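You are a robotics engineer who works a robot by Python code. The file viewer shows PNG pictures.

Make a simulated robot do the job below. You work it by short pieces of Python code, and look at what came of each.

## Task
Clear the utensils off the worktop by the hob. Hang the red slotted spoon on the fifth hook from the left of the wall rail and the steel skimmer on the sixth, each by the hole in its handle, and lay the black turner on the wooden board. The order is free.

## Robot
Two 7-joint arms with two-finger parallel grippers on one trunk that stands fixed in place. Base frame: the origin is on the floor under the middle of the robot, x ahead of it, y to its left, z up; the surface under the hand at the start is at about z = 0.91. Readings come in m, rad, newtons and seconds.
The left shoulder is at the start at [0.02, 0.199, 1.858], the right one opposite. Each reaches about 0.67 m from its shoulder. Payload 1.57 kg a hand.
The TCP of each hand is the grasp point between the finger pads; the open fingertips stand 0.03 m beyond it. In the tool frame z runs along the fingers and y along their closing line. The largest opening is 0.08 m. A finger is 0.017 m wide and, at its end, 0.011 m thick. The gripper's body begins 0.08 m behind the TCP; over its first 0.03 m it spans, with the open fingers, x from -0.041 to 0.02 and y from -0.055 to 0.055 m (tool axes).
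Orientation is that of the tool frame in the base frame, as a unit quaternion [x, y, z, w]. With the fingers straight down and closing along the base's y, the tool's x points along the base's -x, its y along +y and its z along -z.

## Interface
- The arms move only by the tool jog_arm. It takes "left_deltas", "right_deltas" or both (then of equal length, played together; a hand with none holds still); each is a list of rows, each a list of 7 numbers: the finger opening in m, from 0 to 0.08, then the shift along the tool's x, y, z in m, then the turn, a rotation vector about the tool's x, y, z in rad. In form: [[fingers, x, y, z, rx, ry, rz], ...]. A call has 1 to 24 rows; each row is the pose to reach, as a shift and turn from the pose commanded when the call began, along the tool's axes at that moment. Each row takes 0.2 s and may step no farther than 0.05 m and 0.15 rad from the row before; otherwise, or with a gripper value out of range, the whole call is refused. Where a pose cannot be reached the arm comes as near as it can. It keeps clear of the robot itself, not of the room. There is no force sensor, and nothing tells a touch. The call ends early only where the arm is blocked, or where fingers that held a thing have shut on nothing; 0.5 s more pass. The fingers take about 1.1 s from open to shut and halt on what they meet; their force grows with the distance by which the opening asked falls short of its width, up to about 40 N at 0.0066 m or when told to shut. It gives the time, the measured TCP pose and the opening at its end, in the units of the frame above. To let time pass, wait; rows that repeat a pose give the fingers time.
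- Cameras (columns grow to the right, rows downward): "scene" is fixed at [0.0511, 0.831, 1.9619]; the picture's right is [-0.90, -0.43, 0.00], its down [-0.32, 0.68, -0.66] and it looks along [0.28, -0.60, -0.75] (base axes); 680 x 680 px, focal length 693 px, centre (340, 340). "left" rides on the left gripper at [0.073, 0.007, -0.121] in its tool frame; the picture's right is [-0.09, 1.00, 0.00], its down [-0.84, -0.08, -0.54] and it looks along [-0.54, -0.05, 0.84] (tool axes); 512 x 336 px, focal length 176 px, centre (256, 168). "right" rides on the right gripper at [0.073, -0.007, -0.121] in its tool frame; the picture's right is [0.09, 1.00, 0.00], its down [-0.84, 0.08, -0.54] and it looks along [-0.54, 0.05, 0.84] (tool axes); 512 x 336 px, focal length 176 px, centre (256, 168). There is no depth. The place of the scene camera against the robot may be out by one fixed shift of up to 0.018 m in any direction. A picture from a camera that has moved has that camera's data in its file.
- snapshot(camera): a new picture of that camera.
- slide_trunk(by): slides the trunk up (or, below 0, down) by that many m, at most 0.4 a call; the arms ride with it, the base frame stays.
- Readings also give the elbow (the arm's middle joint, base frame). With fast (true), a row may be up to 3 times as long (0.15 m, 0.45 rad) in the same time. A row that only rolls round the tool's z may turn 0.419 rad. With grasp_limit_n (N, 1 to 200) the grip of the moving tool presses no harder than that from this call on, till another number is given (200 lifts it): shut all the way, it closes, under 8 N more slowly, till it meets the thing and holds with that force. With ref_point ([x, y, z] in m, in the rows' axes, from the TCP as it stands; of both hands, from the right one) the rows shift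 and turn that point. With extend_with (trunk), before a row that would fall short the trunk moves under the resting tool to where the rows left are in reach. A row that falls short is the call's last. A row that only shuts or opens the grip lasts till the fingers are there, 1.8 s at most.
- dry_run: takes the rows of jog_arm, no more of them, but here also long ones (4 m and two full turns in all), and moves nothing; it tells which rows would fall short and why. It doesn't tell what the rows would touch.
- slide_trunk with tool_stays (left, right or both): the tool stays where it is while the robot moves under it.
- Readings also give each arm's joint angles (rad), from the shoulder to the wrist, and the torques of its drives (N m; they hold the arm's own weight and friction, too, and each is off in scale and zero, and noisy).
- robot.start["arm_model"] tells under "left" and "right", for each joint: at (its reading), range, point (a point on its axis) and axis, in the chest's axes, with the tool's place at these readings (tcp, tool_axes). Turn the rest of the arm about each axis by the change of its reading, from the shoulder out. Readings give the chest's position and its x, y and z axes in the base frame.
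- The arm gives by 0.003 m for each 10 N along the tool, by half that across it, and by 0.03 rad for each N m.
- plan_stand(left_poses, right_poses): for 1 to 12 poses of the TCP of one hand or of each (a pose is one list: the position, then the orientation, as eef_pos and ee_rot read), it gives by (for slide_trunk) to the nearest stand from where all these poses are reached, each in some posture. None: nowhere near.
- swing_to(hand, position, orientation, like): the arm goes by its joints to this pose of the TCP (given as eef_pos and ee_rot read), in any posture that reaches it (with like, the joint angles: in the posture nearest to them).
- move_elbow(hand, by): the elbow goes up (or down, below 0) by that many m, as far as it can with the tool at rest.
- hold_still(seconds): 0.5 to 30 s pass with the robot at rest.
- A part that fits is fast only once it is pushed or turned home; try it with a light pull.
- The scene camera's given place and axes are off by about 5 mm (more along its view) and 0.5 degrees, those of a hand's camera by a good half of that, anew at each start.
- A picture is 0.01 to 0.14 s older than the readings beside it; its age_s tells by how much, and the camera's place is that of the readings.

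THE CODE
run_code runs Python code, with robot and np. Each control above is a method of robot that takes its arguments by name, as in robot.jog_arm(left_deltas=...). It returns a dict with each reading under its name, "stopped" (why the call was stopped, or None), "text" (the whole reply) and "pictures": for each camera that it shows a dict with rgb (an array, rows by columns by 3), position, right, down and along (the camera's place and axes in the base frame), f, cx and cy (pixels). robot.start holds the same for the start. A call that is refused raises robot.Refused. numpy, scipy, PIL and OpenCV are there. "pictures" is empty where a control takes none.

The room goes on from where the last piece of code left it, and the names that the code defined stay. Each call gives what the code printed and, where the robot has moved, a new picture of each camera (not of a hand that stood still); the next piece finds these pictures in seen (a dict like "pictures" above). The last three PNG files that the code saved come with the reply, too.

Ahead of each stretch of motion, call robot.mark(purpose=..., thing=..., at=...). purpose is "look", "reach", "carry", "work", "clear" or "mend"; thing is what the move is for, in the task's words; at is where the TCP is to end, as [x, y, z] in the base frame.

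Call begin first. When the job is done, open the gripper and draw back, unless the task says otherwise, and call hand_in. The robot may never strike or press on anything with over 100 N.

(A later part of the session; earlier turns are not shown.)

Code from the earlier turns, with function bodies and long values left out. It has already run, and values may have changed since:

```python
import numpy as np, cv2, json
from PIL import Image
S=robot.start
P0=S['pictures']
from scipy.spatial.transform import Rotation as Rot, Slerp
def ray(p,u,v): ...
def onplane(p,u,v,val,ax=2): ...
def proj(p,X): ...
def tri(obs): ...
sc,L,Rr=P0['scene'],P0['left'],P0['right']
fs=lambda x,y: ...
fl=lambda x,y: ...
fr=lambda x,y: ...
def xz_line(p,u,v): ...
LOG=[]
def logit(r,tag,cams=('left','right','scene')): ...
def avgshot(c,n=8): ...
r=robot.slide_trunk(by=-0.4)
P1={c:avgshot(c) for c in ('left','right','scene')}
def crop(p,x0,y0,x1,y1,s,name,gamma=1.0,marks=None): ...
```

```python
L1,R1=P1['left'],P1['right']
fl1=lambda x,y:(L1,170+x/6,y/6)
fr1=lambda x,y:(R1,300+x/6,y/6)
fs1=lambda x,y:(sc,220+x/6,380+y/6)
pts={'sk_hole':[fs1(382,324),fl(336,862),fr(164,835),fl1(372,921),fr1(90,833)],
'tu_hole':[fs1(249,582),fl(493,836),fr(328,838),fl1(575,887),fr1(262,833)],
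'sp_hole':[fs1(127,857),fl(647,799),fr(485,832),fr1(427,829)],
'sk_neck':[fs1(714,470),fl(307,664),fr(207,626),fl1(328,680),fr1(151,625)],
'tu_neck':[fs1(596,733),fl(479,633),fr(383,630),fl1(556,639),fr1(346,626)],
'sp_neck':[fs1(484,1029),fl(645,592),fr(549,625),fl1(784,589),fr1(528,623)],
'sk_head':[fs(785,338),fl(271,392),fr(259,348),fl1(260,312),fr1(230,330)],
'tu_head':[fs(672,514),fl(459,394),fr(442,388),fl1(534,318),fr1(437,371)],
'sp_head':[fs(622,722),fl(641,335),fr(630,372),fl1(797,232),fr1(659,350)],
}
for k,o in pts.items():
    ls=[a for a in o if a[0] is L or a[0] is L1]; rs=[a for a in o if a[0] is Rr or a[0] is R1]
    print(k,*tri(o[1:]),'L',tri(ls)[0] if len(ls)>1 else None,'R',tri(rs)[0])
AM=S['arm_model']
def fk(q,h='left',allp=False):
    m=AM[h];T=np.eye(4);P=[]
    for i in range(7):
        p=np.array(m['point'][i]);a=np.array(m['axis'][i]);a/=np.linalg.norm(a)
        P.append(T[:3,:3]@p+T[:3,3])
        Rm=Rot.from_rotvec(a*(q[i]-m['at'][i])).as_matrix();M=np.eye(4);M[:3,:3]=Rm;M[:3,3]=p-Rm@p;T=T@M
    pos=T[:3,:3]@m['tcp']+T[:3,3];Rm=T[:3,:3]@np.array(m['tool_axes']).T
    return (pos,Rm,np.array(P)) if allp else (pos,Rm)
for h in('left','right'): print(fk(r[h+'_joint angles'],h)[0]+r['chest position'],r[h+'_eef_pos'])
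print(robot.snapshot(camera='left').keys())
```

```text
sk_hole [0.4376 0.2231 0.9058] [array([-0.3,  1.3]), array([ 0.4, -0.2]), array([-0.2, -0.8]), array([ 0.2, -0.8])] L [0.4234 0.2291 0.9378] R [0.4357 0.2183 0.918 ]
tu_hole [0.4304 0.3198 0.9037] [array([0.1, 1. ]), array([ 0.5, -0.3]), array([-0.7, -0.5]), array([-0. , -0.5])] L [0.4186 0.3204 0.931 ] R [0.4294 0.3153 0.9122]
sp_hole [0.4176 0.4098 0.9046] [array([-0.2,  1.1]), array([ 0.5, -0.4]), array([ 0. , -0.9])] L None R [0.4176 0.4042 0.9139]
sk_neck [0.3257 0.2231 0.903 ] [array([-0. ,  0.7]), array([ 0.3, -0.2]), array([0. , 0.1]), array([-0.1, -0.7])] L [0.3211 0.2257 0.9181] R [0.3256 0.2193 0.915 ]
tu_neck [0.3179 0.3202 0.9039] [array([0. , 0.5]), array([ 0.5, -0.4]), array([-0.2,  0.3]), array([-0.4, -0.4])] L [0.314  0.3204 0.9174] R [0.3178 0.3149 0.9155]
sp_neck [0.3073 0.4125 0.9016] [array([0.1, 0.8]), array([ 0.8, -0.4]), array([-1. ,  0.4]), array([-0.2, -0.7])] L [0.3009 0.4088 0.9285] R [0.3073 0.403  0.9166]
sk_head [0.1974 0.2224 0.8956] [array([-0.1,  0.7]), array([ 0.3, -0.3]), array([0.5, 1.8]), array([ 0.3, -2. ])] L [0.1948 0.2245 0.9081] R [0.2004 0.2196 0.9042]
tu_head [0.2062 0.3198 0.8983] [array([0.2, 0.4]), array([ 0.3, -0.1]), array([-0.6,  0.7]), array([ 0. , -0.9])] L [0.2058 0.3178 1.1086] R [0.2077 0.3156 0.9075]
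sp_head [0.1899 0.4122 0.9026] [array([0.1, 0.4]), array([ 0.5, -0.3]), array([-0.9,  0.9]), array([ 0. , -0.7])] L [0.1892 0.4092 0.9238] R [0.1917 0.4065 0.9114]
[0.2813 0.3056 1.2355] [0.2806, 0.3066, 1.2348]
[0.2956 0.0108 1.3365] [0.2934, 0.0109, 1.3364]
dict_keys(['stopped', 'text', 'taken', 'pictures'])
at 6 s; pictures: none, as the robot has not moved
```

```python
D=np.deg2rad
def Rt(tilt,yaw=0):
    t=D(tilt);M=np.array([[-np.cos(t),0,-np.sin(t)],[0,1,0],[np.sin(t),0,-np.cos(t)]]).T
    return Rot.from_euler('z',D(yaw)).as_matrix()@M
CMD={'left':[np.array([0.2811,0.3065,1.2351]),Rt(0),0.08],'right':[np.array([0.2948,0.0113,1.3362]),Rt(0),0.08]}
def rows_for(h,poses):
    p0,R0,_=CMD[h]
    return [[float(g)]+[float(x) for x in R0.T@(p-p0)]+[float(x) for x in Rot.from_matrix(R0.T@Rm).as_rotvec()] for p,Rm,g in poses]
from scipy.interpolate import PchipInterpolator
def path(h,wps,v=0.04,w=0.12,n=None,start=None):
    W=[start or CMD[h]]+[[np.array(a,float),b,c] for a,b,c in wps]
    R0=W[0][1]
    X=np.array([np.r_[p,Rot.from_matrix(R0.T@Rm).as_rotvec(),g] for p,Rm,g in W])
    d=[max(np.linalg.norm(X[i+1,:3]-X[i,:3])/v,np.linalg.norm(X[i+1,3:6]-X[i,3:6])/w,0.3) for i in range(len(X)-1)]
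    s=np.r_[0,np.cumsum(d)];f=PchipInterpolator(s,X)
    if n is None: n=int(np.ceil(s[-1]+1.4))
    k=np.arange(n);sp=np.minimum(1,np.minimum((k+0.9)/2.4,(n-k-0.1)/2.4));u=np.cumsum(sp)/sp.sum()*s[-1]
    return [[x[:3],R0@Rot.from_rotvec(x[3:6]).as_matrix(),float(np.clip(x[6],0,0.08))] for x in f(u)]
def show(r,h='left'):
    q=r[h+'_joint angles'];p,Rm=fk(q,h)
    Re=Rot.from_quat(r[h+'_ee_rot']).as_matrix()
    print('t',r['clock'],'stopped',r['stopped'],'\n pos',r[h+'_eef_pos'],'fk',p+r['chest position'],'cmd',CMD[h][0],'roterr',Rot.from_matrix(CMD[h][1].T@Re).as_rotvec(),'gap',r[h+'_finger_gap'],'\n q',q,'tq',r[h+'_joint torques'],'elbow',r[h+'_elbow'],'chest',r['chest position'])
def run(left=None,right=None,**kw):
    a={}
    if left: a['left_deltas']=rows_for('left',left)
    if right: a['right_deltas']=rows_for('right',right)
    r=robot.jog_arm(**a,**kw)
    if left: CMD['left']=list(left[-1]);show(r,'left')
    if right: CMD['right']=list(right[-1]);show(r,'right')
    if r['stopped']: print(r['text'])
    return r
def dry(left=None,right=None):
    a={}
    if left: a['left_deltas']=rows_for('left',left)
    if right: a['right_deltas']=rows_for('right',right)
    r=robot.dry_run(**a);print(r['text']);return r
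def tip2tcp(tip,Rm): return np.array(tip)-0.03*Rm[:,2]
PHI=20
Rg=Rt(PHI)
pre=[tip2tcp([0.345,0.224,0.99],Rg),Rg,0.05]
gr=[tip2tcp([0.35,0.224,0.915],Rg),Rg,0.05]
hl=Rg.T@(np.array([0.437,0.224,0.918])-gr[0]);print(hl)
hang=[[np.array(H)-Rt(PHI+t)@hl,Rt(PHI+t),0.05] for H,t in [([0.5,0.2,1.1],10),([0.58,0.17,1.4],25),([0.636,0.156,1.54],25),([0.64,0.156,1.51],55),([0.65,0.156,1.505],90)]]
rp=[np.array([0.25,-0.17,1.3362]),Rt(0),0.08]
dry(left=[pre,gr]+hang)
dry(right=[rp])
```

```text
[-0.0828  0.      0.0569]
left hand would fall short: row 5 (row 5: the arm would meet the robot's body; short by 0.047 m and 0.0 rad; another posture of the arm reaches the last pose; with extend_with the robot looks for a place from which the rows are in reach)
right hand would fall short: row 1 (row 1: the arm would meet the robot's body; short by 0.105 m and 0.0 rad; the last pose is in reach with the trunk moved by 0.05 m; with extend_with the robot looks for a place from which the rows are in reach)
at 6 s; pictures: scene
```

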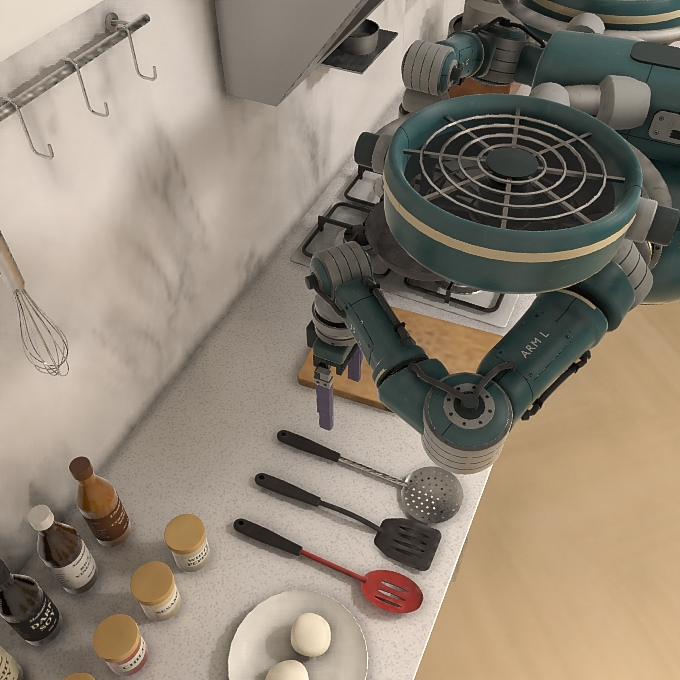

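```python
for p in ([0.26,-0.17,1.26],[0.26,-0.17,1.23],[0.25,-0.18,1.22],[0.28,-0.17,1.26]):
    dry(right=[[np.array(p),Rt(0),0.08]])
pose7=lambda P:[float(x) for x in np.r_[P[0],Rot.from_matrix(P[1]).as_quat()]]
print(robot.plan_stand(left_poses=[pose7(h) for h in hang[2:]])['text'])
for dz in (0.1,0.15,0.2,0.25,0.3):
    hh=[[h[0]-[0,0,dz],h[1],h[2]] for h in hang[1:]]
    print(dz,end=' ');dry(left=[pre,gr,hang[0]]+hh)
```

```text
every row is in reach
every row is in reach
every row is in reach
every row is in reach
by: None
0.1 left hand would fall short: row 7 (row 7: the arm is stretched; short by 0.003 m and 0.017 rad; the last pose is in reach with the trunk moved by -0.1 m; with extend_with the robot looks for a place from which the rows are in reach)
0.15 left hand would fall short: row 7 (row 7: the arm is stretched; short by 0.013 m and 0.105 rad; the last pose is in reach with the trunk moved by -0.15 m; with extend_with the robot looks for a place from which the rows are in reach)
0.2 left hand would fall short: row 7 (row 7: the arm is stretched; short by 0.025 m and 0.209 rad; the last pose is in reach with the trunk moved by -0.2 m; with extend_with the robot looks for a place from which the rows are in reach)
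0.25 left hand would fall short: row 7 (row 7: the arm is stretched; short by 0.04 m and 0.332 rad; the last pose is in reach with the trunk moved by -0.25 m; with extend_with the robot looks for a place from which the rows are in reach)
0.3 left hand would fall short: row 7 (row 7: the arm is stretched; short by 0.055 m and 0.471 rad; the last pose is in reach with the trunk moved by -0.3 m; with extend_with the robot looks for a place from which the rows are in reach)
at 6 s; pictures: scene
```

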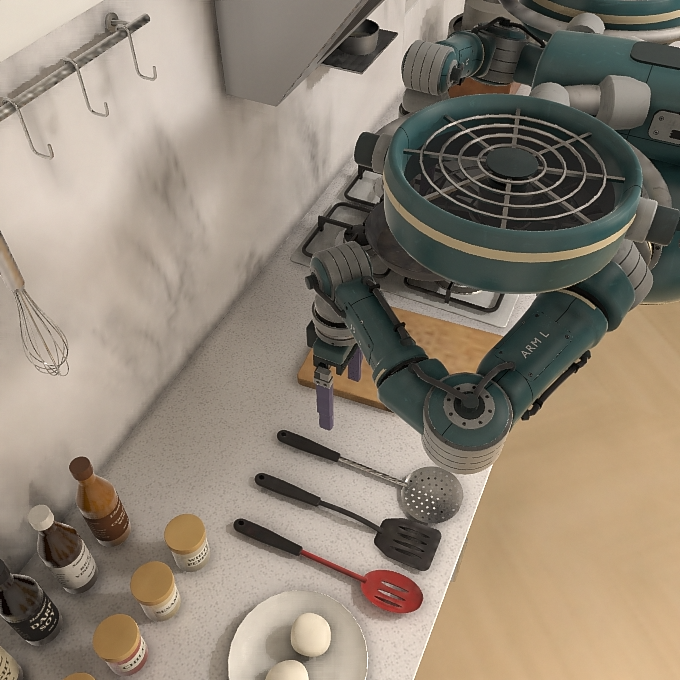

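```python
def dq(left):
    t=robot.dry_run(left_deltas=rows_for('left',left))['text'];return 'ok' if t.startswith('every') else t[28:110]
for phi in (15,20,25):
    Rg_=Rt(phi);g_=[tip2tcp([0.35,0.224,0.915],Rg_),Rg_,0.05];hl_=Rg_.T@(np.array([0.437,0.224,0.918])-g_[0])
    for y in (0.156,0.258):
        for dz in (0.04,0.07,0.1,0.13):
            hh=[[np.array(H)-[0,0,dz]-Rt(phi+t)@hl_,Rt(phi+t),0.05] for H,t in [([0.6,y,1.3],15),([0.62,y,1.545],15),([0.636,y,1.54],15),([0.64,y,1.51],55),([0.648,y,1.505],80),([0.648,y,1.505],87)]]
            print(phi,y,dz,dq([g_]+hh))
```

```text
15 0.156 0.04 row 3, 4, 5 (row 3: the arm would meet the robot's body; short by 0.074 m and 0.0 
15 0.156 0.07 row 3, 4 (row 3: the arm would meet the robot's body; short by 0.049 m and 0.0 rad
15 0.156 0.1 row 3, 4 (row 3: the arm would meet the robot's body; short by 0.037 m and 0.0 rad
15 0.156 0.13 ok
15 0.258 0.04 row 3, 4, 5 (row 3: the arm would meet the robot's body; short by 0.098 m and 0.0 
15 0.258 0.07 row 3, 4, 5 (row 3: the arm would meet the robot's body; short by 0.049 m and 0.0 
15 0.258 0.1 row 3, 4 (row 3: the arm would meet the robot's body; short by 0.025 m and 0.0 rad
15 0.258 0.13 row 4 (row 4: the arm would meet the robot's body; short by 0.009 m and 0.0 rad; a
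20 0.156 0.04 row 3, 4 (row 3: the arm would meet the robot's body; short by 0.049 m and 0.0 rad
20 0.156 0.07 row 3, 4 (row 3: the arm would meet the robot's body; short by 0.025 m and 0.0 rad
20 0.156 0.1 ok
20 0.156 0.13 ok
20 0.258 0.04 row 3, 4, 5 (row 3: the arm would meet the robot's body; short by 0.061 m and 0.0 
20 0.258 0.07 row 3, 4 (row 3: the arm would meet the robot's body; short by 0.035 m and 0.0 rad
20 0.258 0.1 row 3 (row 3: the arm would meet the robot's body; short by 0.025 m and 0.0 rad; a
20 0.258 0.13 ok
25 0.156 0.04 row 3, 4 (row 3: the arm would meet the robot's body; short by 0.035 m and 0.0 rad
25 0.156 0.07 row 3 (row 3: the arm would meet the robot's body; short by 0.012 m and 0.0 rad; a
25 0.156 0.1 ok
25 0.156 0.13 row 7 (row 7: the arm is stretched; short by 0.009 m and 0.087 rad; the last pose 
25 0.258 0.04 row 3, 4 (row 3: the arm would meet the robot's body; short by 0.047 m and 0.0 rad
25 0.258 0.07 row 3 (row 3: the arm would meet the robot's body; short by 0.025 m and 0.0 rad; a
25 0.258 0.1 row 7 (row 7: the arm is stretched; short by 0.003 m and 0.035 rad; the last pose 
25 0.258 0.13 row 7 (row 7: the arm is stretched; short by 0.009 m and 0.087 rad; the last pose
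at 6 s; pictures: scene
```

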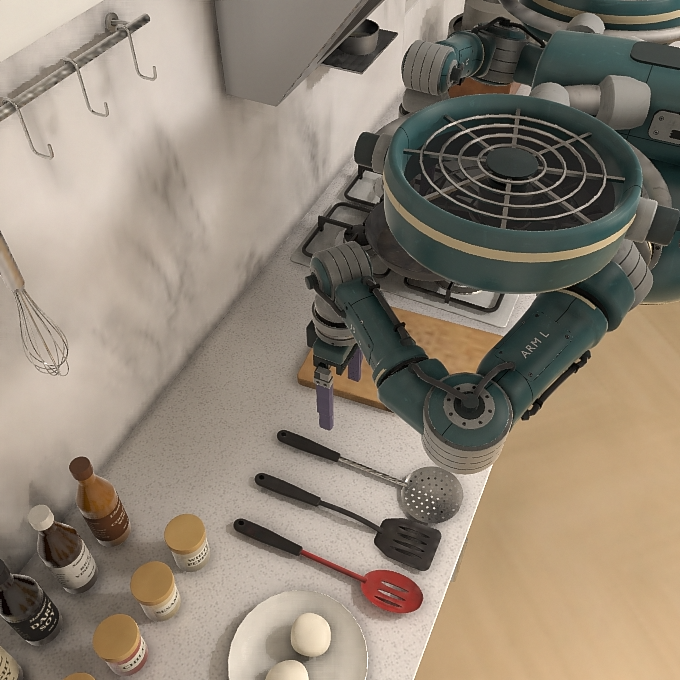

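```python
pre=[tip2tcp([0.349,0.224,0.975],Rg),Rg,0.05]
pl=path('left',[pre]);pr=path('right',[[[0.265,-0.17,1.26],Rt(0),0.08]],n=len(pl))
print(len(pl));dry(left=pl,right=pr)
robot.mark(purpose='reach',thing='steel skimmer',at=[float(x) for x in gr[0]])
r=run(left=pl,right=pr)
def logit(r,tag,cams=('left','right','scene'),n=8):
    pics={c:avgshot(c,n) for c in cams}
    LOG.append(dict(tag=tag,r={k:v for k,v in r.items() if k not in('pictures','text')},pics=pics,cmd={h:list(CMD[h]) for h in CMD})); return pics
P2=logit(r,'sk_pre')
```

```text
8
every row is in reach
t 8.1 stopped None 
 pos [0.3371, 0.2231, 1.0026] fk [0.3378 0.2235 1.0027] cmd [0.3387 0.224  1.0032] roterr [0.0007 0.0013 0.0039] gap 0.049 
 q [0.424, 0.777, -1.075, 1.606, 0.501, -0.983, 0.895] tq [5.4, 3.31, 2.84, 2.07, -0.05, 0.16, 0.0] elbow [0.107, 0.3527, 1.2972] chest [0.0002, -0.0002, 1.4583]
t 8.1 stopped None 
 pos [0.2659, -0.1705, 1.26] fk [ 0.2658 -0.1692  1.2596] cmd [ 0.265 -0.17   1.26 ] roterr [ 0.    -0.002  0.   ] gap 0.0801 
 q [1.492, 0.927, -1.428, 2.241, -1.557, 1.663, -1.831] tq [6.92, -0.13, 5.08, 1.49, 0.04, 0.28, 0.12] elbow [0.181, -0.3768, 1.4504] chest [0.0002, -0.0002, 1.4583]
at 8 s; pictures: scene, right, left
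```

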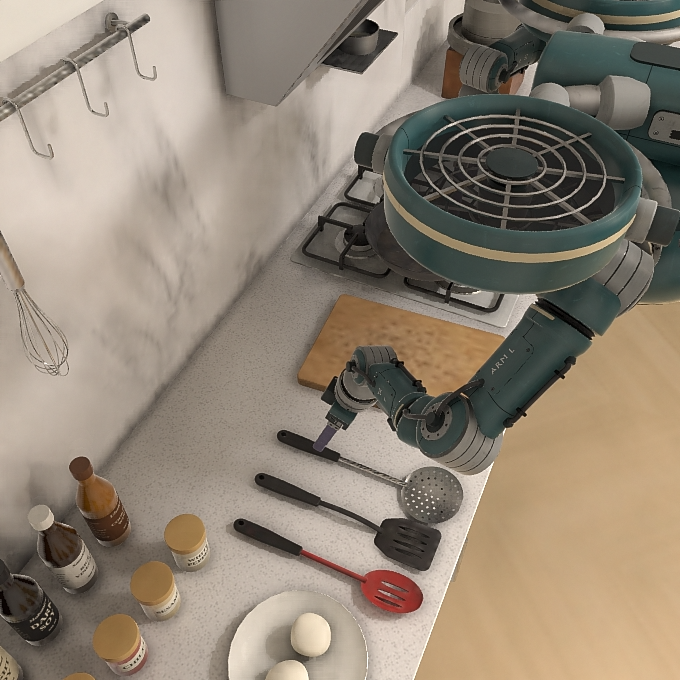

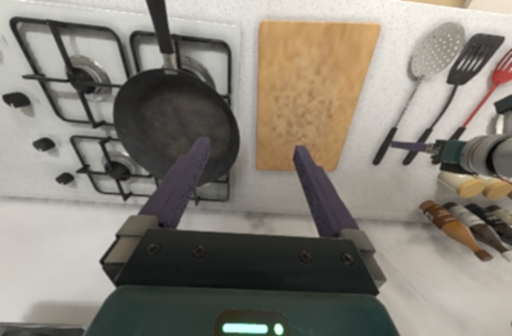

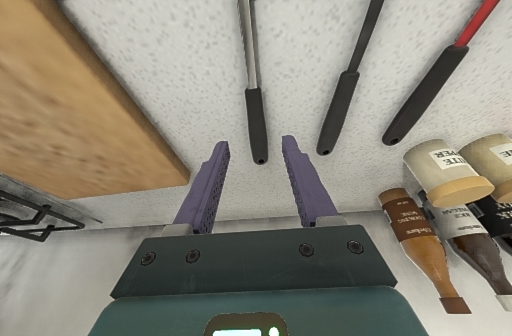

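```python
L2,R2=P2['left'],P2['right']
def ortho(p,z,x0,x1,y0,y1,res):
    xs=np.arange(x0,x1,res);ys=np.arange(y0,y1,res)
    X,Y=np.meshgrid(xs,ys,indexing='ij');Pw=np.stack([X,Y,np.full_like(X,z)],-1).reshape(-1,3)
    uv=proj(p,Pw).reshape(len(xs),len(ys),2).astype(np.float32)-0.5
    return cv2.remap(np.asarray(p['rgb'],np.float32),uv[...,0],uv[...,1],cv2.INTER_CUBIC)
os_=[ortho(p,0.91,0.15,0.5,0.08,0.48,0.001) for p in (P1['scene'],L1,L2)]
def hp(o):
    g=o.mean(-1);return cv2.GaussianBlur(g,(0,0),1.0)-cv2.GaussianBlur(g,(0,0),4)
im=np.vstack([np.hstack(os_),np.hstack([np.repeat((128+hp(o)*10)[...,None],3,2) for o in os_])])
Image.fromarray(np.clip(im,0,255).astype(np.uint8)).save('a.png')
crop(L2,200,60,410,180,6,'b.png',0.6)
crop(L1,180,120,340,180,8,'c.png',0.6)
```

```text
at 8 s; pictures: a.png, b.png, c.png
```

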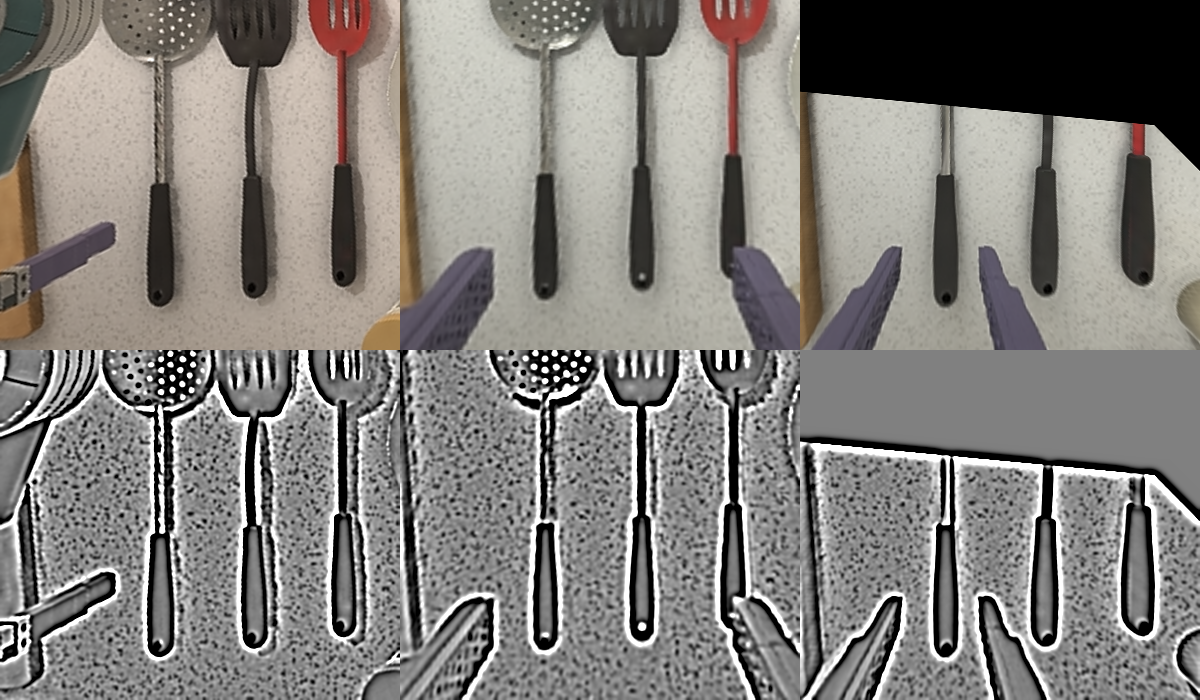

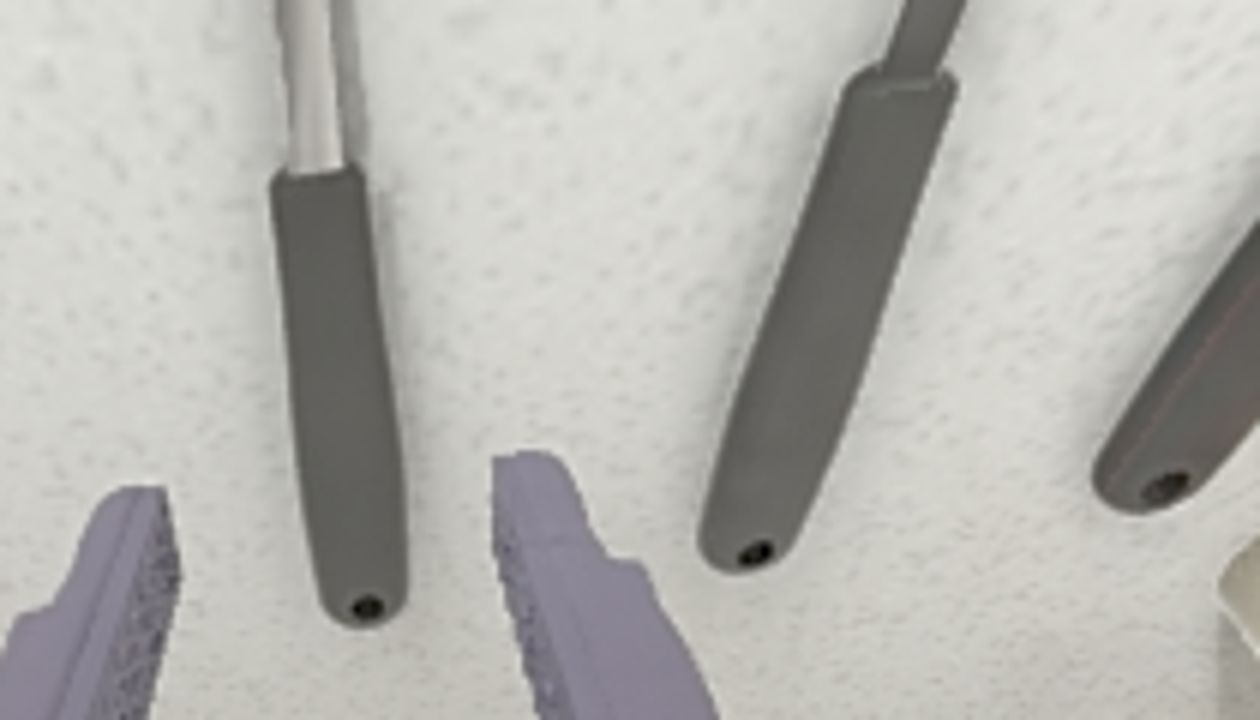

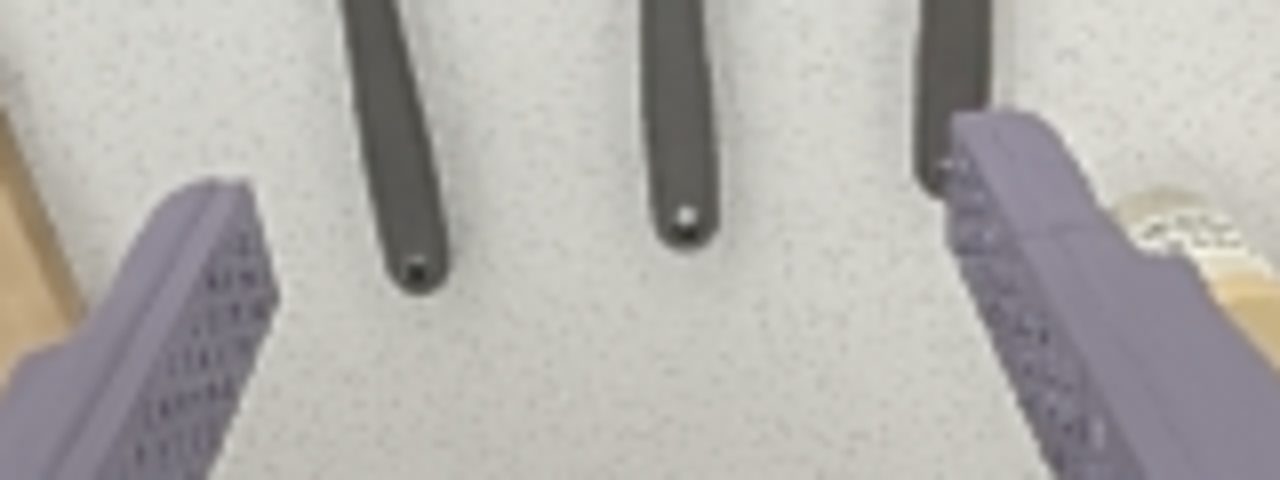

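```python
def match_plane(pa,pb,z,x0,x1,y0,y1,res=0.001,half=16,srch=24,step=20,thr=0.55,sig=1.0):
    oa,ob=ortho(pa,z,x0,x1,y0,y1,res),ortho(pb,z,x0,x1,y0,y1,res)
    def h(o):
        g=o.mean(-1);return (cv2.GaussianBlur(g,(0,0),sig)-cv2.GaussianBlur(g,(0,0),4*sig)).astype(np.float32)
    A,B=h(oa),np.clip(h(ob),-10,10);out=[]
    m=half+srch
    for i in range(m,A.shape[0]-m,step):
        for j in range(m,A.shape[1]-m,step):
            t=A[i-half:i+half+1,j-half:j+half+1];g=oa[i-half:i+half+1,j-half:j+half+1].mean(-1)
            if np.abs(t).max()>16 or g.min()<110: continue
            c=cv2.matchTemplate(B[i-m:i+m+1,j-m:j+m+1],t,cv2.TM_CCOEFF_NORMED)
            a,b=np.unravel_index(c.argmax(),c.shape)
            if c.max()<thr or min(a,b)<1 or max(a,b)>=2*srch: continue
            da=0.5*(c[a-1,b]-c[a+1,b])/(c[a-1,b]-2*c[a,b]+c[a+1,b]);db=0.5*(c[a,b-1]-c[a,b+1])/(c[a,b-1]-2*c[a,b]+c[a,b+1])
            Xa=np.array([x0+i*res,y0+j*res,z]);Xb=Xa+[(a+da-srch)*res,(b+db-srch)*res,0]
            out.append((proj(pa,Xa),proj(pb,Xb),Xa,Xb-Xa,c.max()))
    return out
SC=P1['scene']
M1=match_plane(L1,SC,0.91,0.1,0.72,0.05,0.55);M2=match_plane(L2,SC,0.91,0.2,0.72,0.05,0.55,step=14)
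for M in (M1,M2):
    print(len(M))
    for m in M[::5]: print(m[2][:2],m[3][:2],round(m[4],2))
crop(sc,295,90,385,185,10,'a.png',0.7)
crop(R1,180,120,340,180,8,'b.png',0.6)
crop(R2,360,110,480,175,10,'c.png',0.6)
```

```text
199
[0.22 0.13] [0.0109 0.0183] 0.64
[0.24 0.15] [0.0105 0.0181] 0.92
[0.24 0.29] [0.0102 0.0164] 0.75
[0.26 0.15] [0.0103 0.0182] 0.94
[0.26 0.29] [0.01   0.0164] 0.76
[0.28 0.13] [0.0101 0.0186] 0.93
[0.28 0.27] [0.0098 0.0169] 0.94
[0.3  0.15] [0.0099 0.0184] 0.92
[0.3  0.29] [0.0096 0.0167] 0.66
[0.32 0.15] [0.0098 0.0186] 0.88
[0.32 0.45] [0.0091 0.0151] 0.93
[0.34 0.19] [0.0095 0.0178] 0.73
[0.34 0.49] [0.0092 0.0147] 0.67
[0.36 0.49] [0.0086 0.015 ] 0.91
[0.4  0.27] [0.0088 0.0175] 0.82
[0.44 0.27] [0.0084 0.0178] 0.82
[0.46 0.37] [0.008  0.0166] 0.85
[0.48 0.25] [0.0079 0.0183] 0.78
[0.48 0.35] [0.0078 0.0168] 0.81
[0.5  0.23] [0.0074 0.0184] 0.78
[0.5  0.33] [0.0078 0.0173] 0.81
[0.52 0.19] [0.0074 0.0189] 0.77
[0.52 0.29] [0.0075 0.0176] 0.75
[0.52 0.39] [0.0073 0.0164] 0.74
[0.54 0.21] [0.0071 0.0188] 0.65
[0.54 0.31] [0.0074 0.0176] 0.71
[0.54 0.41] [0.0071 0.0161] 0.68
[0.56 0.25] [0.0068 0.0184] 0.68
[0.56 0.35] [0.0067 0.0173] 0.69
[0.58 0.13] [0.0064 0.02  ] 0.56
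[0.58 0.23] [0.0066 0.0191] 0.66
[0.58 0.33] [0.0069 0.0177] 0.64
[0.58 0.43] [0.0067 0.0165] 0.73
[0.6  0.21] [0.0069 0.0192] 0.62
[0.6  0.31] [0.0065 0.0175] 0.69
[0.6  0.41] [0.0066 0.0166] 0.69
[0.62 0.17] [0.0059 0.0202] 0.73
[0.62 0.27] [0.0064 0.0189] 0.68
[0.62 0.39] [0.0056 0.0171] 0.62
[0.64 0.33] [0.0063 0.0181] 0.58
219
[0.268 0.118] [0.0112 0.0198] 0.79
[0.282 0.174] [0.011  0.0191] 0.98
[0.296 0.146] [0.011  0.0195] 0.94
[0.296 0.272] [0.0108 0.0184] 0.95
[0.31  0.118] [0.0109 0.0199] 0.95
[0.31  0.188] [0.0109 0.0191] 0.97
[0.31 0.37] [0.0107 0.0178] 0.95
[0.324 0.16 ] [0.0108 0.0195] 0.92
[0.324 0.286] [0.0107 0.0181] 0.57
[0.338 0.146] [0.0107 0.0198] 0.94
[0.338 0.272] [0.0106 0.0185] 0.9
[0.352 0.146] [0.0104 0.0197] 0.65
[0.352 0.468] [0.0104 0.0175] 0.92
[0.366 0.468] [0.0102 0.0175] 0.92
[0.38  0.496] [0.0102 0.0175] 0.89
[0.408 0.37 ] [0.0101 0.0181] 0.96
[0.436 0.37 ] [0.0099 0.0182] 0.96
[0.464 0.384] [0.0098 0.018 ] 0.94
[0.478 0.216] [0.0094 0.0197] 0.84
[0.478 0.384] [0.0097 0.0181] 0.91
[0.492 0.216] [0.0091 0.0197] 0.86
[0.492 0.384] [0.0096 0.0181] 0.87
[0.506 0.23 ] [0.0088 0.0195] 0.85
[0.506 0.398] [0.0095 0.0181] 0.84
[0.52 0.23] [0.0088 0.0196] 0.81
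[0.52  0.412] [0.0093 0.0177] 0.69
[0.534 0.23 ] [0.0087 0.0197] 0.81
[0.534 0.398] [0.0093 0.0182] 0.71
[0.548 0.216] [0.0089 0.0198] 0.69
[0.548 0.398] [0.0088 0.0184] 0.69
[0.548 0.468] [0.0093 0.0176] 0.75
[0.562 0.202] [0.0085 0.02  ] 0.69
[0.562 0.384] [0.0083 0.0184] 0.69
[0.562 0.454] [0.0087 0.018 ] 0.67
[0.576 0.216] [0.0088 0.0199] 0.69
[0.576 0.412] [0.0086 0.0181] 0.67
[0.59  0.174] [0.0074 0.0203] 0.65
[0.59  0.244] [0.0083 0.0199] 0.69
[0.59 0.44] [0.0083 0.0176] 0.58
[0.604 0.216] [0.0078 0.0201] 0.65
[0.604 0.426] [0.0078 0.018 ] 0.55
[0.618 0.216] [0.0071 0.0203] 0.64
[0.632 0.174] [0.0073 0.0208] 0.63
[0.646 0.216] [0.0069 0.0203] 0.59
at 8 s; pictures: a.png, b.png, c.png
```

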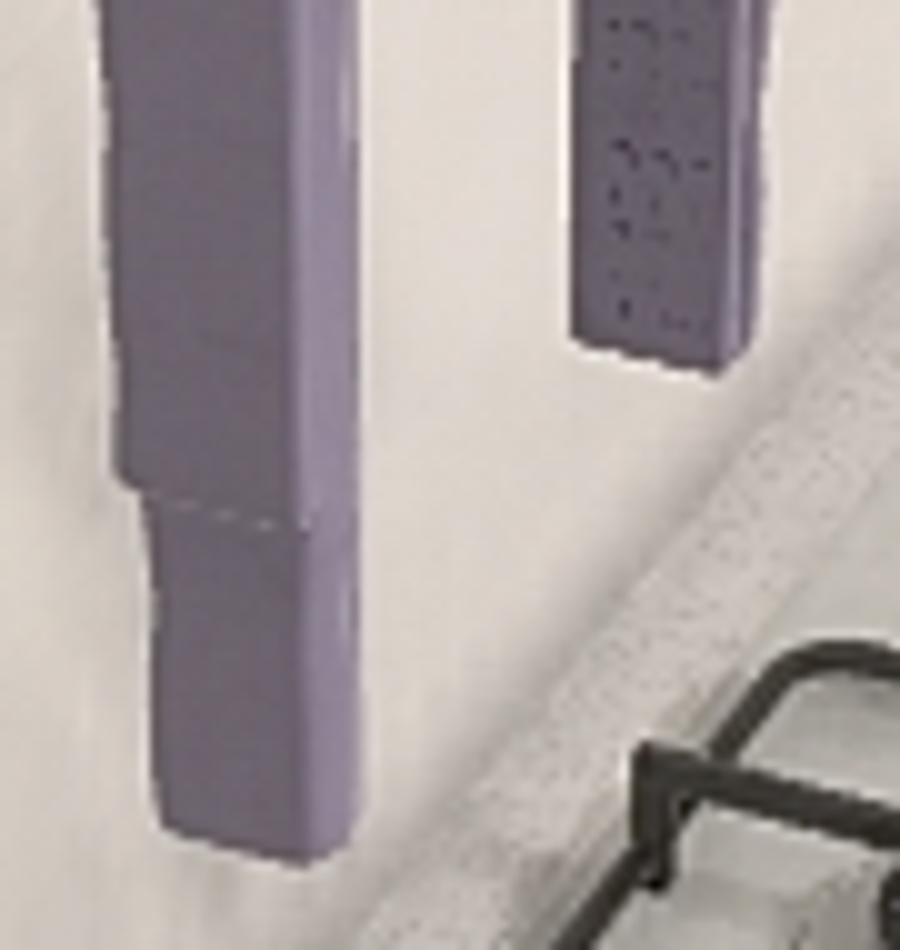

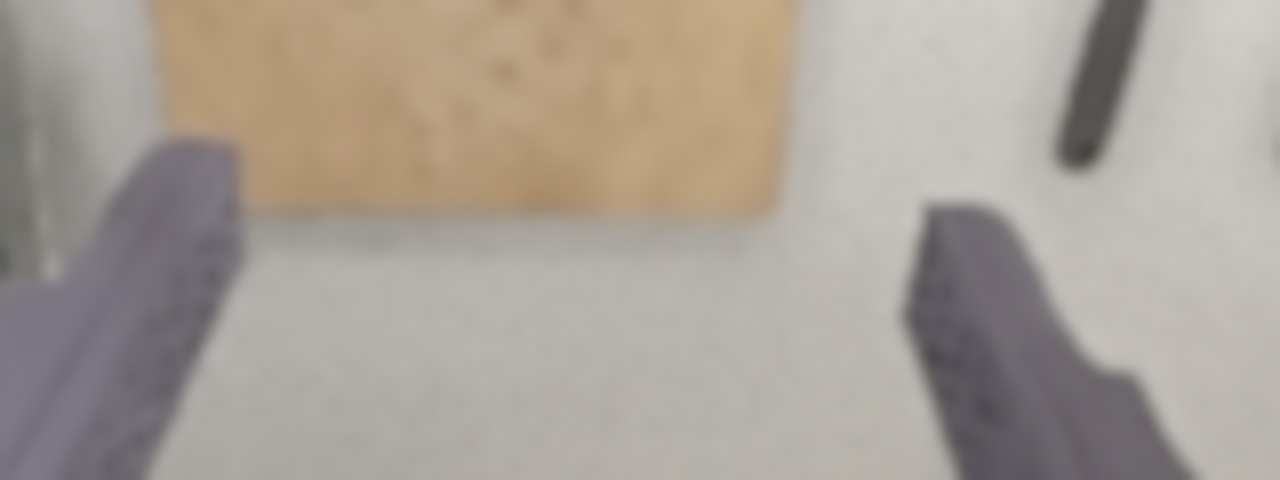

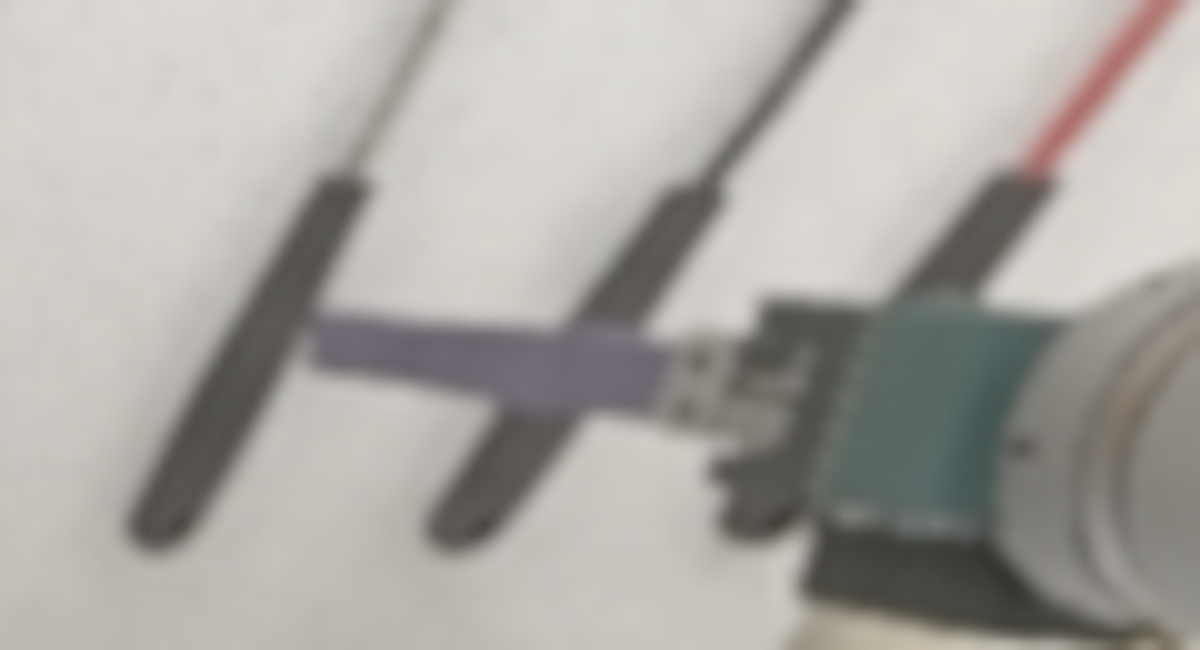

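```python
from scipy.optimize import least_squares
def toolpose(i,h):
    r=LOG[i]['r'];p,Rm=fk(r[h+'_joint angles'],h);ch=np.array([0,0,r['chest position'][2]])
    p=0.7*(p+ch)+0.3*np.array(r[h+'_eef_pos'])
    return p,Rot.from_matrix(Rm).as_matrix()
def camR(p): return Rot.from_matrix(np.array([p['right'],p['down'],p['along']]).T).as_matrix()
MOUNT={}
for h in('left','right'):
    ts=[];Rs=[]
    for i in range(3):
        p,Rm=toolpose(i,h);c=LOG[i]['pics'][h];ts.append(Rm.T@(c['position']-p));Rs.append(Rm.T@camR(c))
    MOUNT[h]=(np.mean(ts,0),Rot.from_matrix(Rs).mean().as_matrix());print(h,np.array(ts),MOUNT[h][1].T)
def mk(pos,Rm,f,cx,cy): return dict(position=pos,right=Rm[:,0],down=Rm[:,1],along=Rm[:,2],f=f,cx=cx,cy=cy)
rv=lambda v:Rot.from_rotvec(v).as_matrix()
VIEWS=[(h,i) for h in('left','right') for i in range(3)]
PLANE=[(('left',1),'scene',np.array([m[0] for m in M1]),np.array([m[1] for m in M1])),(('left',2),'scene',np.array([m[0] for m in M2]),np.array([m[1] for m in M2]))]
key={id(sc):'scene',id(L):('left',0),id(Rr):('right',0),id(L1):('left',1),id(R1):('right',1)}
PT={k:[(key[id(a[0])],a[1],a[2],0.35 if 'hole' in k else 1.0) for a in o] for k,o in pts.items() if 'head' not in k}
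for k,(x,y) in dict(sk_hole=(368,607),tu_hole=(755,552),sp_hole=(1165,486),sk_neck=(317,170),tu_neck=(905,76)).items(): PT[k].append((('left',2),200+x/6,60+y/6,0.3 if 'hole' in k else 1.0))
PT['sp_neck'].append((('left',2),457.5,47,1.0))
for k,(x,y) in dict(sk_neck=(347,178),tu_neck=(700,187),sp_neck=(1030,176)).items(): PT[k].append((('right',2),360+x/10,110+y/10,1.0))
PT['h1']=[(('left',0),280+884/6,170+540/6,.4),(('right',0),460,160+401/5,.4)]
PT['railend']=[(('left',0),280+1075/6,170+693/6,.6),(('right',0),480,260,.6)]
PT['hood']=[('scene',277,106,.7),(('right',0),213.3,178.8,.5)]
PT['whisk']=[('scene',18,289,1),(('left',0),280+212/6,170+300/6,.6),(('right',0),368,205,.7)]
# (camera, hand view, tool point, u, v, sigma)
TP=[]
for v_,g,uvs in [(('left',1),0.08,[(210.9,142.4),(215.1,157.3),(299.0,134.3),(298.3,150.4)]),(('left',2),0.0495,[(227.5,141.2),(230.3,155.8),(282,136),(282,151.3)]),(('right',1),0.08,[(180+238/8,120+142/8),(180+245/8,120+262/8),(180+925/8,120+203/8),(180+900/8,120+318/8)])]:
    for (sx,sy),(u,v) in zip([(1,-1),(-1,-1),(1,1),(-1,1)],uvs): TP.append((v_,v_,np.array([sx*0.0085,sy*g/2,0.03]),u,v,0.5))
TP+=[('scene',('left',0),np.array([-0.0085,-0.04,0.03]),295+57.0,90+34.2,0.8),('scene',('left',0),np.array([0.0085,-0.04,0.03]),295+72.2,90+37.8,0.8)]
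def unpack(x):
    cams={'scene':mk(sc['position']+x[0:3],rv(x[3:6])@camR(sc),sc['f'],340,340)};tools={}
    mt={h:(MOUNT[h][0]+x[o:o+3],rv(x[o+3:o+6])@MOUNT[h][1]) for h,o in(('left',6),('right',12))}
    for n,(h,i) in enumerate(VIEWS):
        p,Rm=TPOSE[(h,i)];d=x[19+6*n:25+6*n];p=p+d[:3];Rm=rv(d[3:])@Rm;tools[(h,i)]=(p,Rm)
        cams[(h,i)]=mk(p+Rm@mt[h][0],Rm@mt[h][1],175.9,256,168)
    return cams,tools,mt,0.91+x[18]
def rays(p,uv): return p['along']+np.outer((uv[:,0]-p['cx'])/p['f'],p['right'])+np.outer((uv[:,1]-p['cy'])/p['f'],p['down'])
def wtri(cams,o):
    X=None
    for it in range(2):
        A=np.zeros((3,3));b=np.zeros(3)
        for c,u,v,s in o:
            oo,d=ray(cams[c],u,v);w=1 if X is None else (cams[c]['f']/s/np.linalg.norm(X-oo))**2
            M=(np.eye(3)-np.outer(d,d))*w;A+=M;b+=M@oo
        X=np.linalg.solve(A,b)
    return X
def resid(x):
    cams,tools,mt,z=unpack(x);res=[x[0:3]/0.012,x[3:6]/0.007,x[6:9]/0.003,x[9:12]/0.005,x[12:15]/0.003,x[15:18]/0.005,[x[18]/0.005]]
    for n in range(len(VIEWS)): res+=[x[19+6*n:22+6*n]/0.0007,x[22+6*n:25+6*n]/0.0015]
    for a,b,ua,ub in PLANE:
        d=rays(cams[a],ua);X=cams[a]['position']+d*((z-cams[a]['position'][2])/d[:,2])[:,None]
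        res.append(((proj(cams[b],X)-ub)/0.5).ravel())
    for k,o in PT.items():
        X=wtri(cams,o)
        for c,u,v,s in o: res.append((proj(cams[c],X)-[u,v])/s)
    for c,hv,pt,u,v,s in TP: res.append((proj(cams[c],tools[hv][0]+tools[hv][1]@pt)-[u,v])/s)
    return np.concatenate(res)
def BA(verbose=True):
    global TPOSE,CAMS,TOOLS,MT,ZC,XP
    TPOSE={v:toolpose(v[1],v[0]) for v in VIEWS}
    s=least_squares(resid,np.zeros(19+6*len(VIEWS)),loss='soft_l1',x_scale=0.001)
    CAMS,TOOLS,MT,ZC=unpack(s.x);sd=np.sqrt(np.diag(np.linalg.inv(s.jac.T@s.jac)))
    print('cost',s.cost,'z',ZC,sd[18]);print(s.x[:18].reshape(3,6));print(sd[:18].reshape(3,6));print(s.x[19:].reshape(-1,6))
    XP={k:wtri(CAMS,o) for k,o in PT.items()}
    if verbose:
        for k,o in PT.items(): print(k,XP[k],[list((proj(CAMS[c],XP[k])-[u,v]).round(1).tolist()) for c,u,v,_ in o])
        print([(proj(CAMS[c],TOOLS[hv][0]+TOOLS[hv][1]@pt)-[u,v]).round(1).tolist() for c,hv,pt,u,v,_ in TP])
BA()
for a in [('scene',0,62),('scene',103,0),(('right',0),385,284),(('right',0),512,290)]:
    print([onplane(CAMS[a[0]],a[1],a[2],x,0)[2].round(4) for x in(0.33,0.37,0.41,0.45)])
```

```text
left [[ 0.0743  0.0071 -0.1199]
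 [ 0.0734  0.008  -0.1205]
 [ 0.074   0.0075 -0.1211]] [[-0.0919  0.9958 -0.0008]
 [-0.8372 -0.0777 -0.5413]
 [-0.5391 -0.049   0.8408]]
right [[ 0.0732 -0.0068 -0.1209]
 [ 0.0733 -0.0075 -0.1205]
 [ 0.0729 -0.0072 -0.1204]] [[ 0.0936  0.9956 -0.0001]
 [-0.8367  0.0786 -0.5419]
 [-0.5395  0.0508  0.8404]]
cost 61.5281835104155 z 0.9069912716871993 0.0012354139825152006
[[-0.0115 -0.0033  0.0085 -0.0057 -0.0022 -0.0041]
 [-0.0022 -0.0004  0.0013 -0.0003 -0.0001  0.0011]
 [ 0.0026  0.0024 -0.0002 -0.0061  0.0003  0.0003]]
[[0.0021 0.0022 0.0016 0.0012 0.0012 0.0029]
 [0.0004 0.0004 0.0007 0.0013 0.0014 0.0028]
 [0.0007 0.0005 0.0009 0.0021 0.0024 0.0029]]
[[ 0.0001  0.     -0.0003 -0.0007 -0.0012  0.    ]
 [-0.     -0.      0.0006  0.0004  0.0001  0.0004]
 [-0.0001 -0.0001 -0.0003  0.0004  0.0014 -0.0003]
 [-0.0002 -0.0002 -0.0001 -0.0006  0.0006 -0.0001]
 [ 0.      0.0006  0.0003  0.0022 -0.0003  0.0004]
 [ 0.0002 -0.0001 -0.0001 -0.0004 -0.0003 -0.0005]]
sk_hole [0.4335 0.2256 0.9219] [[0.2, 0.4], [-0.2, 0.4], [0.1, 0.1], [0.1, 0.2], [0.4, 0.1], [-0.2, 0.1]]
tu_hole [0.4261 0.3198 0.9209] [[0.4, 0.5], [0.0, 0.1], [-0.1, -0.1], [-0.1, 0.4], [0.1, 0.3], [-0.1, 0.1]]
sp_hole [0.4146 0.4089 0.9214] [[0.1, 0.1], [0.0, 0.3], [-0.1, -0.1], [0.2, -0.0], [-0.1, 0.1]]
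sk_neck [0.3233 0.2251 0.9153] [[0.0, -0.0], [-0.1, -0.5], [-0.4, -0.1], [0.1, -0.1], [-0.5, -0.4], [0.2, 0.2], [-0.0, 0.3]]
tu_neck [0.3156 0.3196 0.9195] [[-0.0, 0.1], [-0.2, -0.7], [-0.4, -0.3], [0.0, 0.3], [-0.6, 0.1], [0.3, -0.0], [-0.0, 0.2]]
sp_neck [0.3049 0.4099 0.9164] [[-0.2, 0.1], [-0.1, -0.5], [-0.3, -0.3], [-0.2, -0.0], [-0.7, -0.6], [0.6, 0.5], [-0.7, 0.1]]
h1 [0.6276 0.6577 1.5362] [[-0.0, -0.0], [0.0, 0.0]]
railend [0.6625 0.7071 1.5745] [[-0.1, -0.1], [0.1, 0.1]]
hood [ 0.5948 -0.1056  1.3616] [[-0.2, -0.1], [-0.0, -0.2]]
whisk [0.6368 0.4513 1.3995] [[0.2, 0.0], [0.3, 0.0], [-0.4, 0.1]]
[[0.3, -0.7], [0.1, 0.4], [-0.2, -0.3], [-0.2, 0.4], [0.1, -1.0], [0.4, 0.6], [-0.2, -0.5], [0.0, 0.9], [0.1, -0.4], [0.1, 0.9], [0.1, -0.9], [-0.4, 0.3], [-0.4, -0.4], [0.2, -0.1]]
[np.float64(1.8085), np.float64(1.7862), np.float64(1.764), np.float64(1.7417)]
[np.float64(1.8088), np.float64(1.7865), np.float64(1.7642), np.float64(1.742)]
[np.float64(1.8053), np.float64(1.7866), np.float64(1.768), np.float64(1.7493)]
[np.float64(1.8058), np.float64(1.7874), np.float64(1.7689), np.float64(1.7505)]
at 8 s; pictures: none, as the robot has not moved
```

```python
gp=tip2tcp([0.346,0.2256,0.912],Rg)
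robot.mark(purpose='reach',thing='steel skimmer',at=[float(x) for x in gp])
pl=path('left',[[gp,Rg,0.042]],v=0.022)
r=run(left=pl+[[gp,Rg,0.0]])
P3=logit(r,'sk_grasp')
crop(P3['left'],200,80,320,220,7,'a.png',0.6)
crop(P3['scene'],260,400,380,490,9,'b.png',0.6)
```

```text
t 10.4 stopped None 
 pos [0.3356, 0.2256, 0.9417] fk [0.3352 0.2246 0.9412] cmd [0.3357 0.2256 0.9402] roterr [0.0007 0.0033 0.0039] gap 0.0198 
 q [0.391, 0.618, -1.101, 1.26, 0.452, -0.764, 0.833] tq [4.87, 2.06, 1.67, 1.15, -0.07, 0.12, 0.04] elbow [0.1092, 0.3175, 1.2696] chest [0.0002, -0.0001, 1.4583]
at 10 s; pictures: scene, left, a.png, b.png
```

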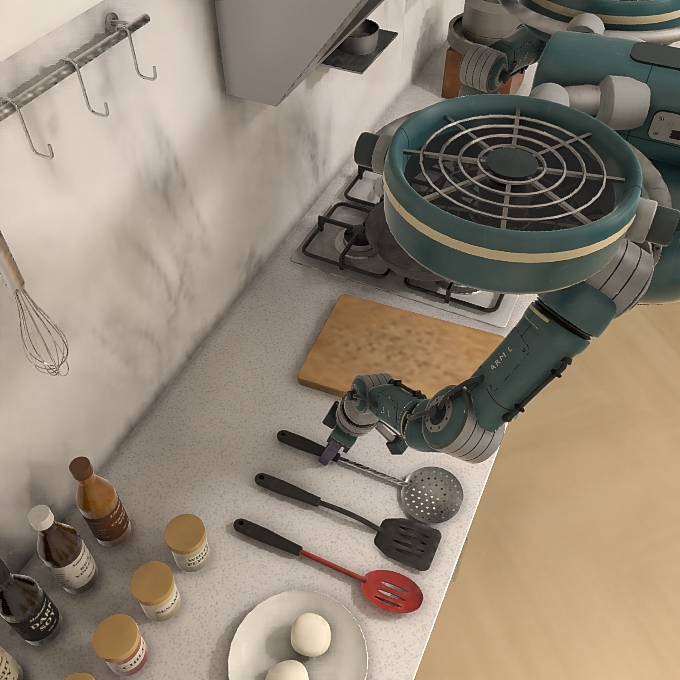

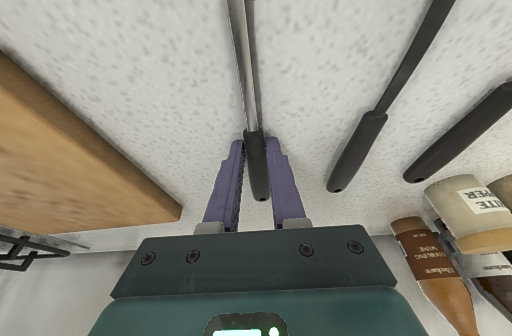

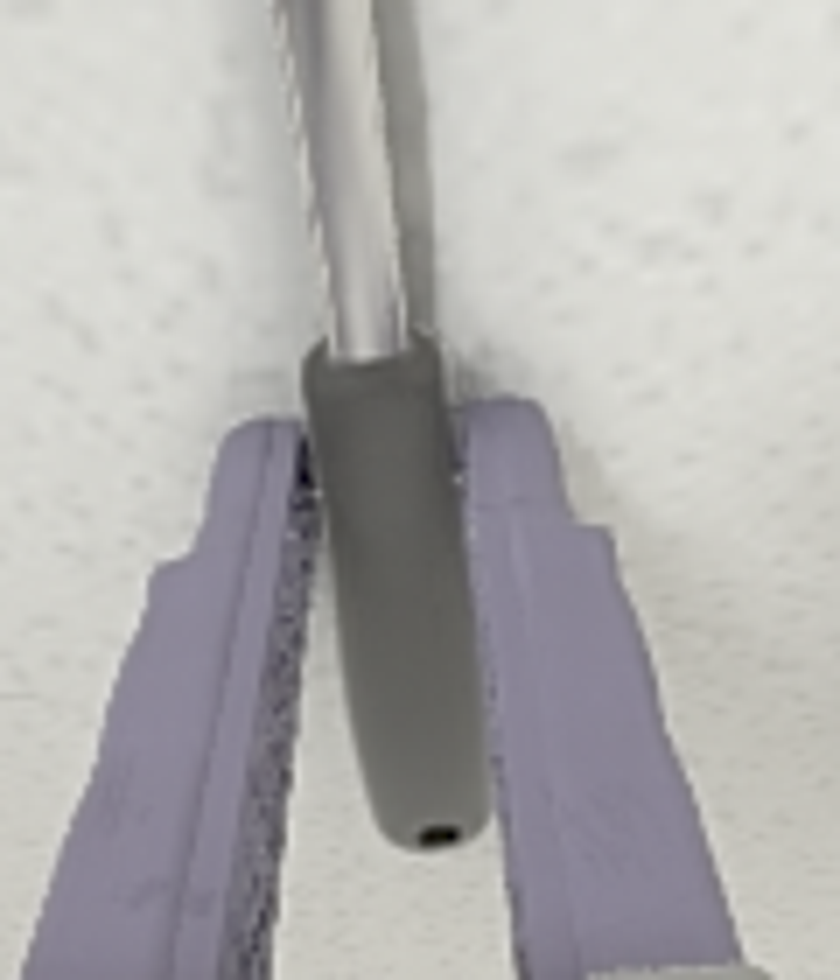

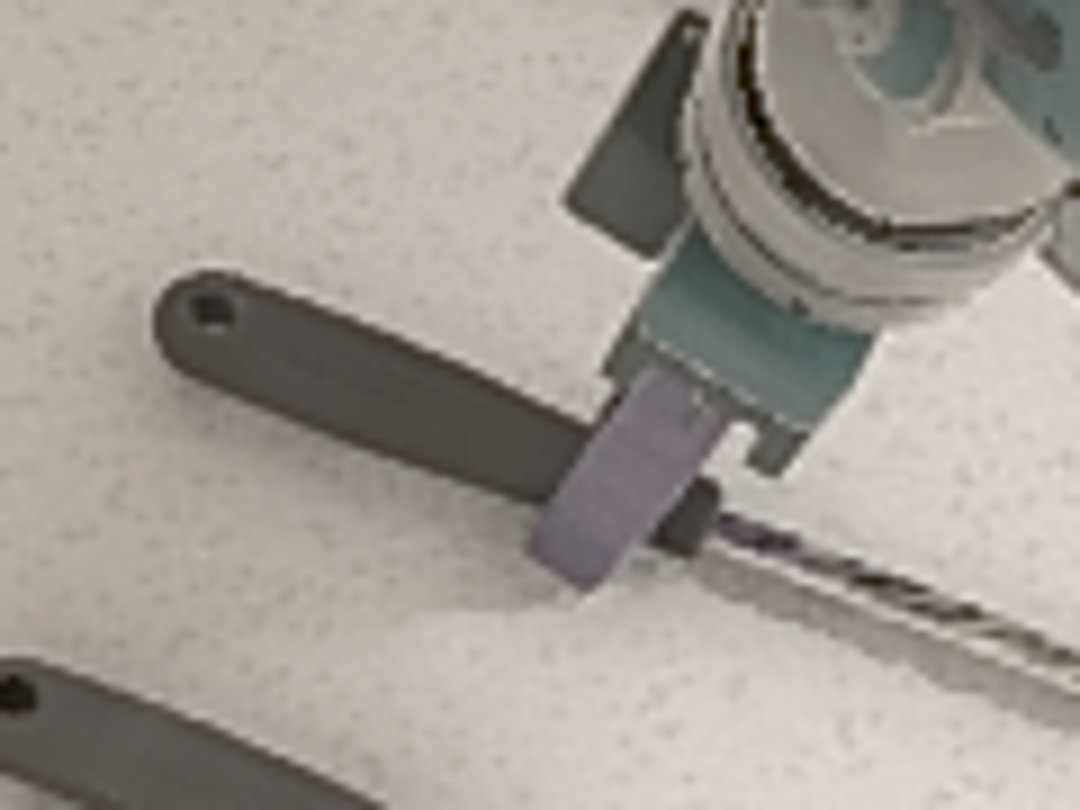

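```python
for nm,a in dict(t6=(772,332),t5=(528,513),t4=(246,722)).items():
    print(nm,onplane(CAMS['scene'],a[0]/5,a[1]/5,0.6276,0),onplane(CAMS['scene'],a[0]/5,a[1]/5,0.62,0))
print(wtri(CAMS,[('scene',745/5,395/5,1),(('right',0),260+160/5,160+332/5,1)]))
p3,R3=toolpose(3,'left');hl=R3.T@(XP['sk_hole']-[0,0,0.007]-p3);print(hl)
for dz in (0.12,0.14,0.16,0.18):
    y=0.16
    hh=[[np.array(H)-[0,0,dz]-Rt(20+t)@hl,Rt(20+t),0.0] for H,t in [([0.55,y,1.3],10),([0.59,y,1.56],12),([0.624,y,1.553],10),([0.63,y,1.52],55),([0.637,y,1.515],80),([0.637,y,1.515],88)]]
    print(dz,dq(hh))
crop(P3['scene'],120,35,170,90,20,'a.png')
crop(P3['scene'],70,70,120,125,20,'b.png')
crop(L,405,245,445,300,20,'c.png')
```

```text
t6 [0.6276 0.1427 1.5363] [0.62   0.1516 1.5419]
t5 [0.6276 0.2439 1.5362] [0.62   0.2515 1.5418]
t4 [0.6276 0.345  1.5362] [0.62   0.3513 1.5418]
[0.6324 0.152  1.5215]
[-0.0835  0.0011  0.0583]
0.12 row 3 (row 3: the arm would meet the robot's body; short by 0.023 m and 0.017 rad;
0.14 ok
0.16 row 6 (row 6: the arm is stretched; short by 0.004 m and 0.035 rad; the last pose 
0.18 row 6 (row 6: the arm is stretched; short by 0.009 m and 0.07 rad; the last pose i
at 10 s; pictures: scene, a.png, b.png, c.png
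```

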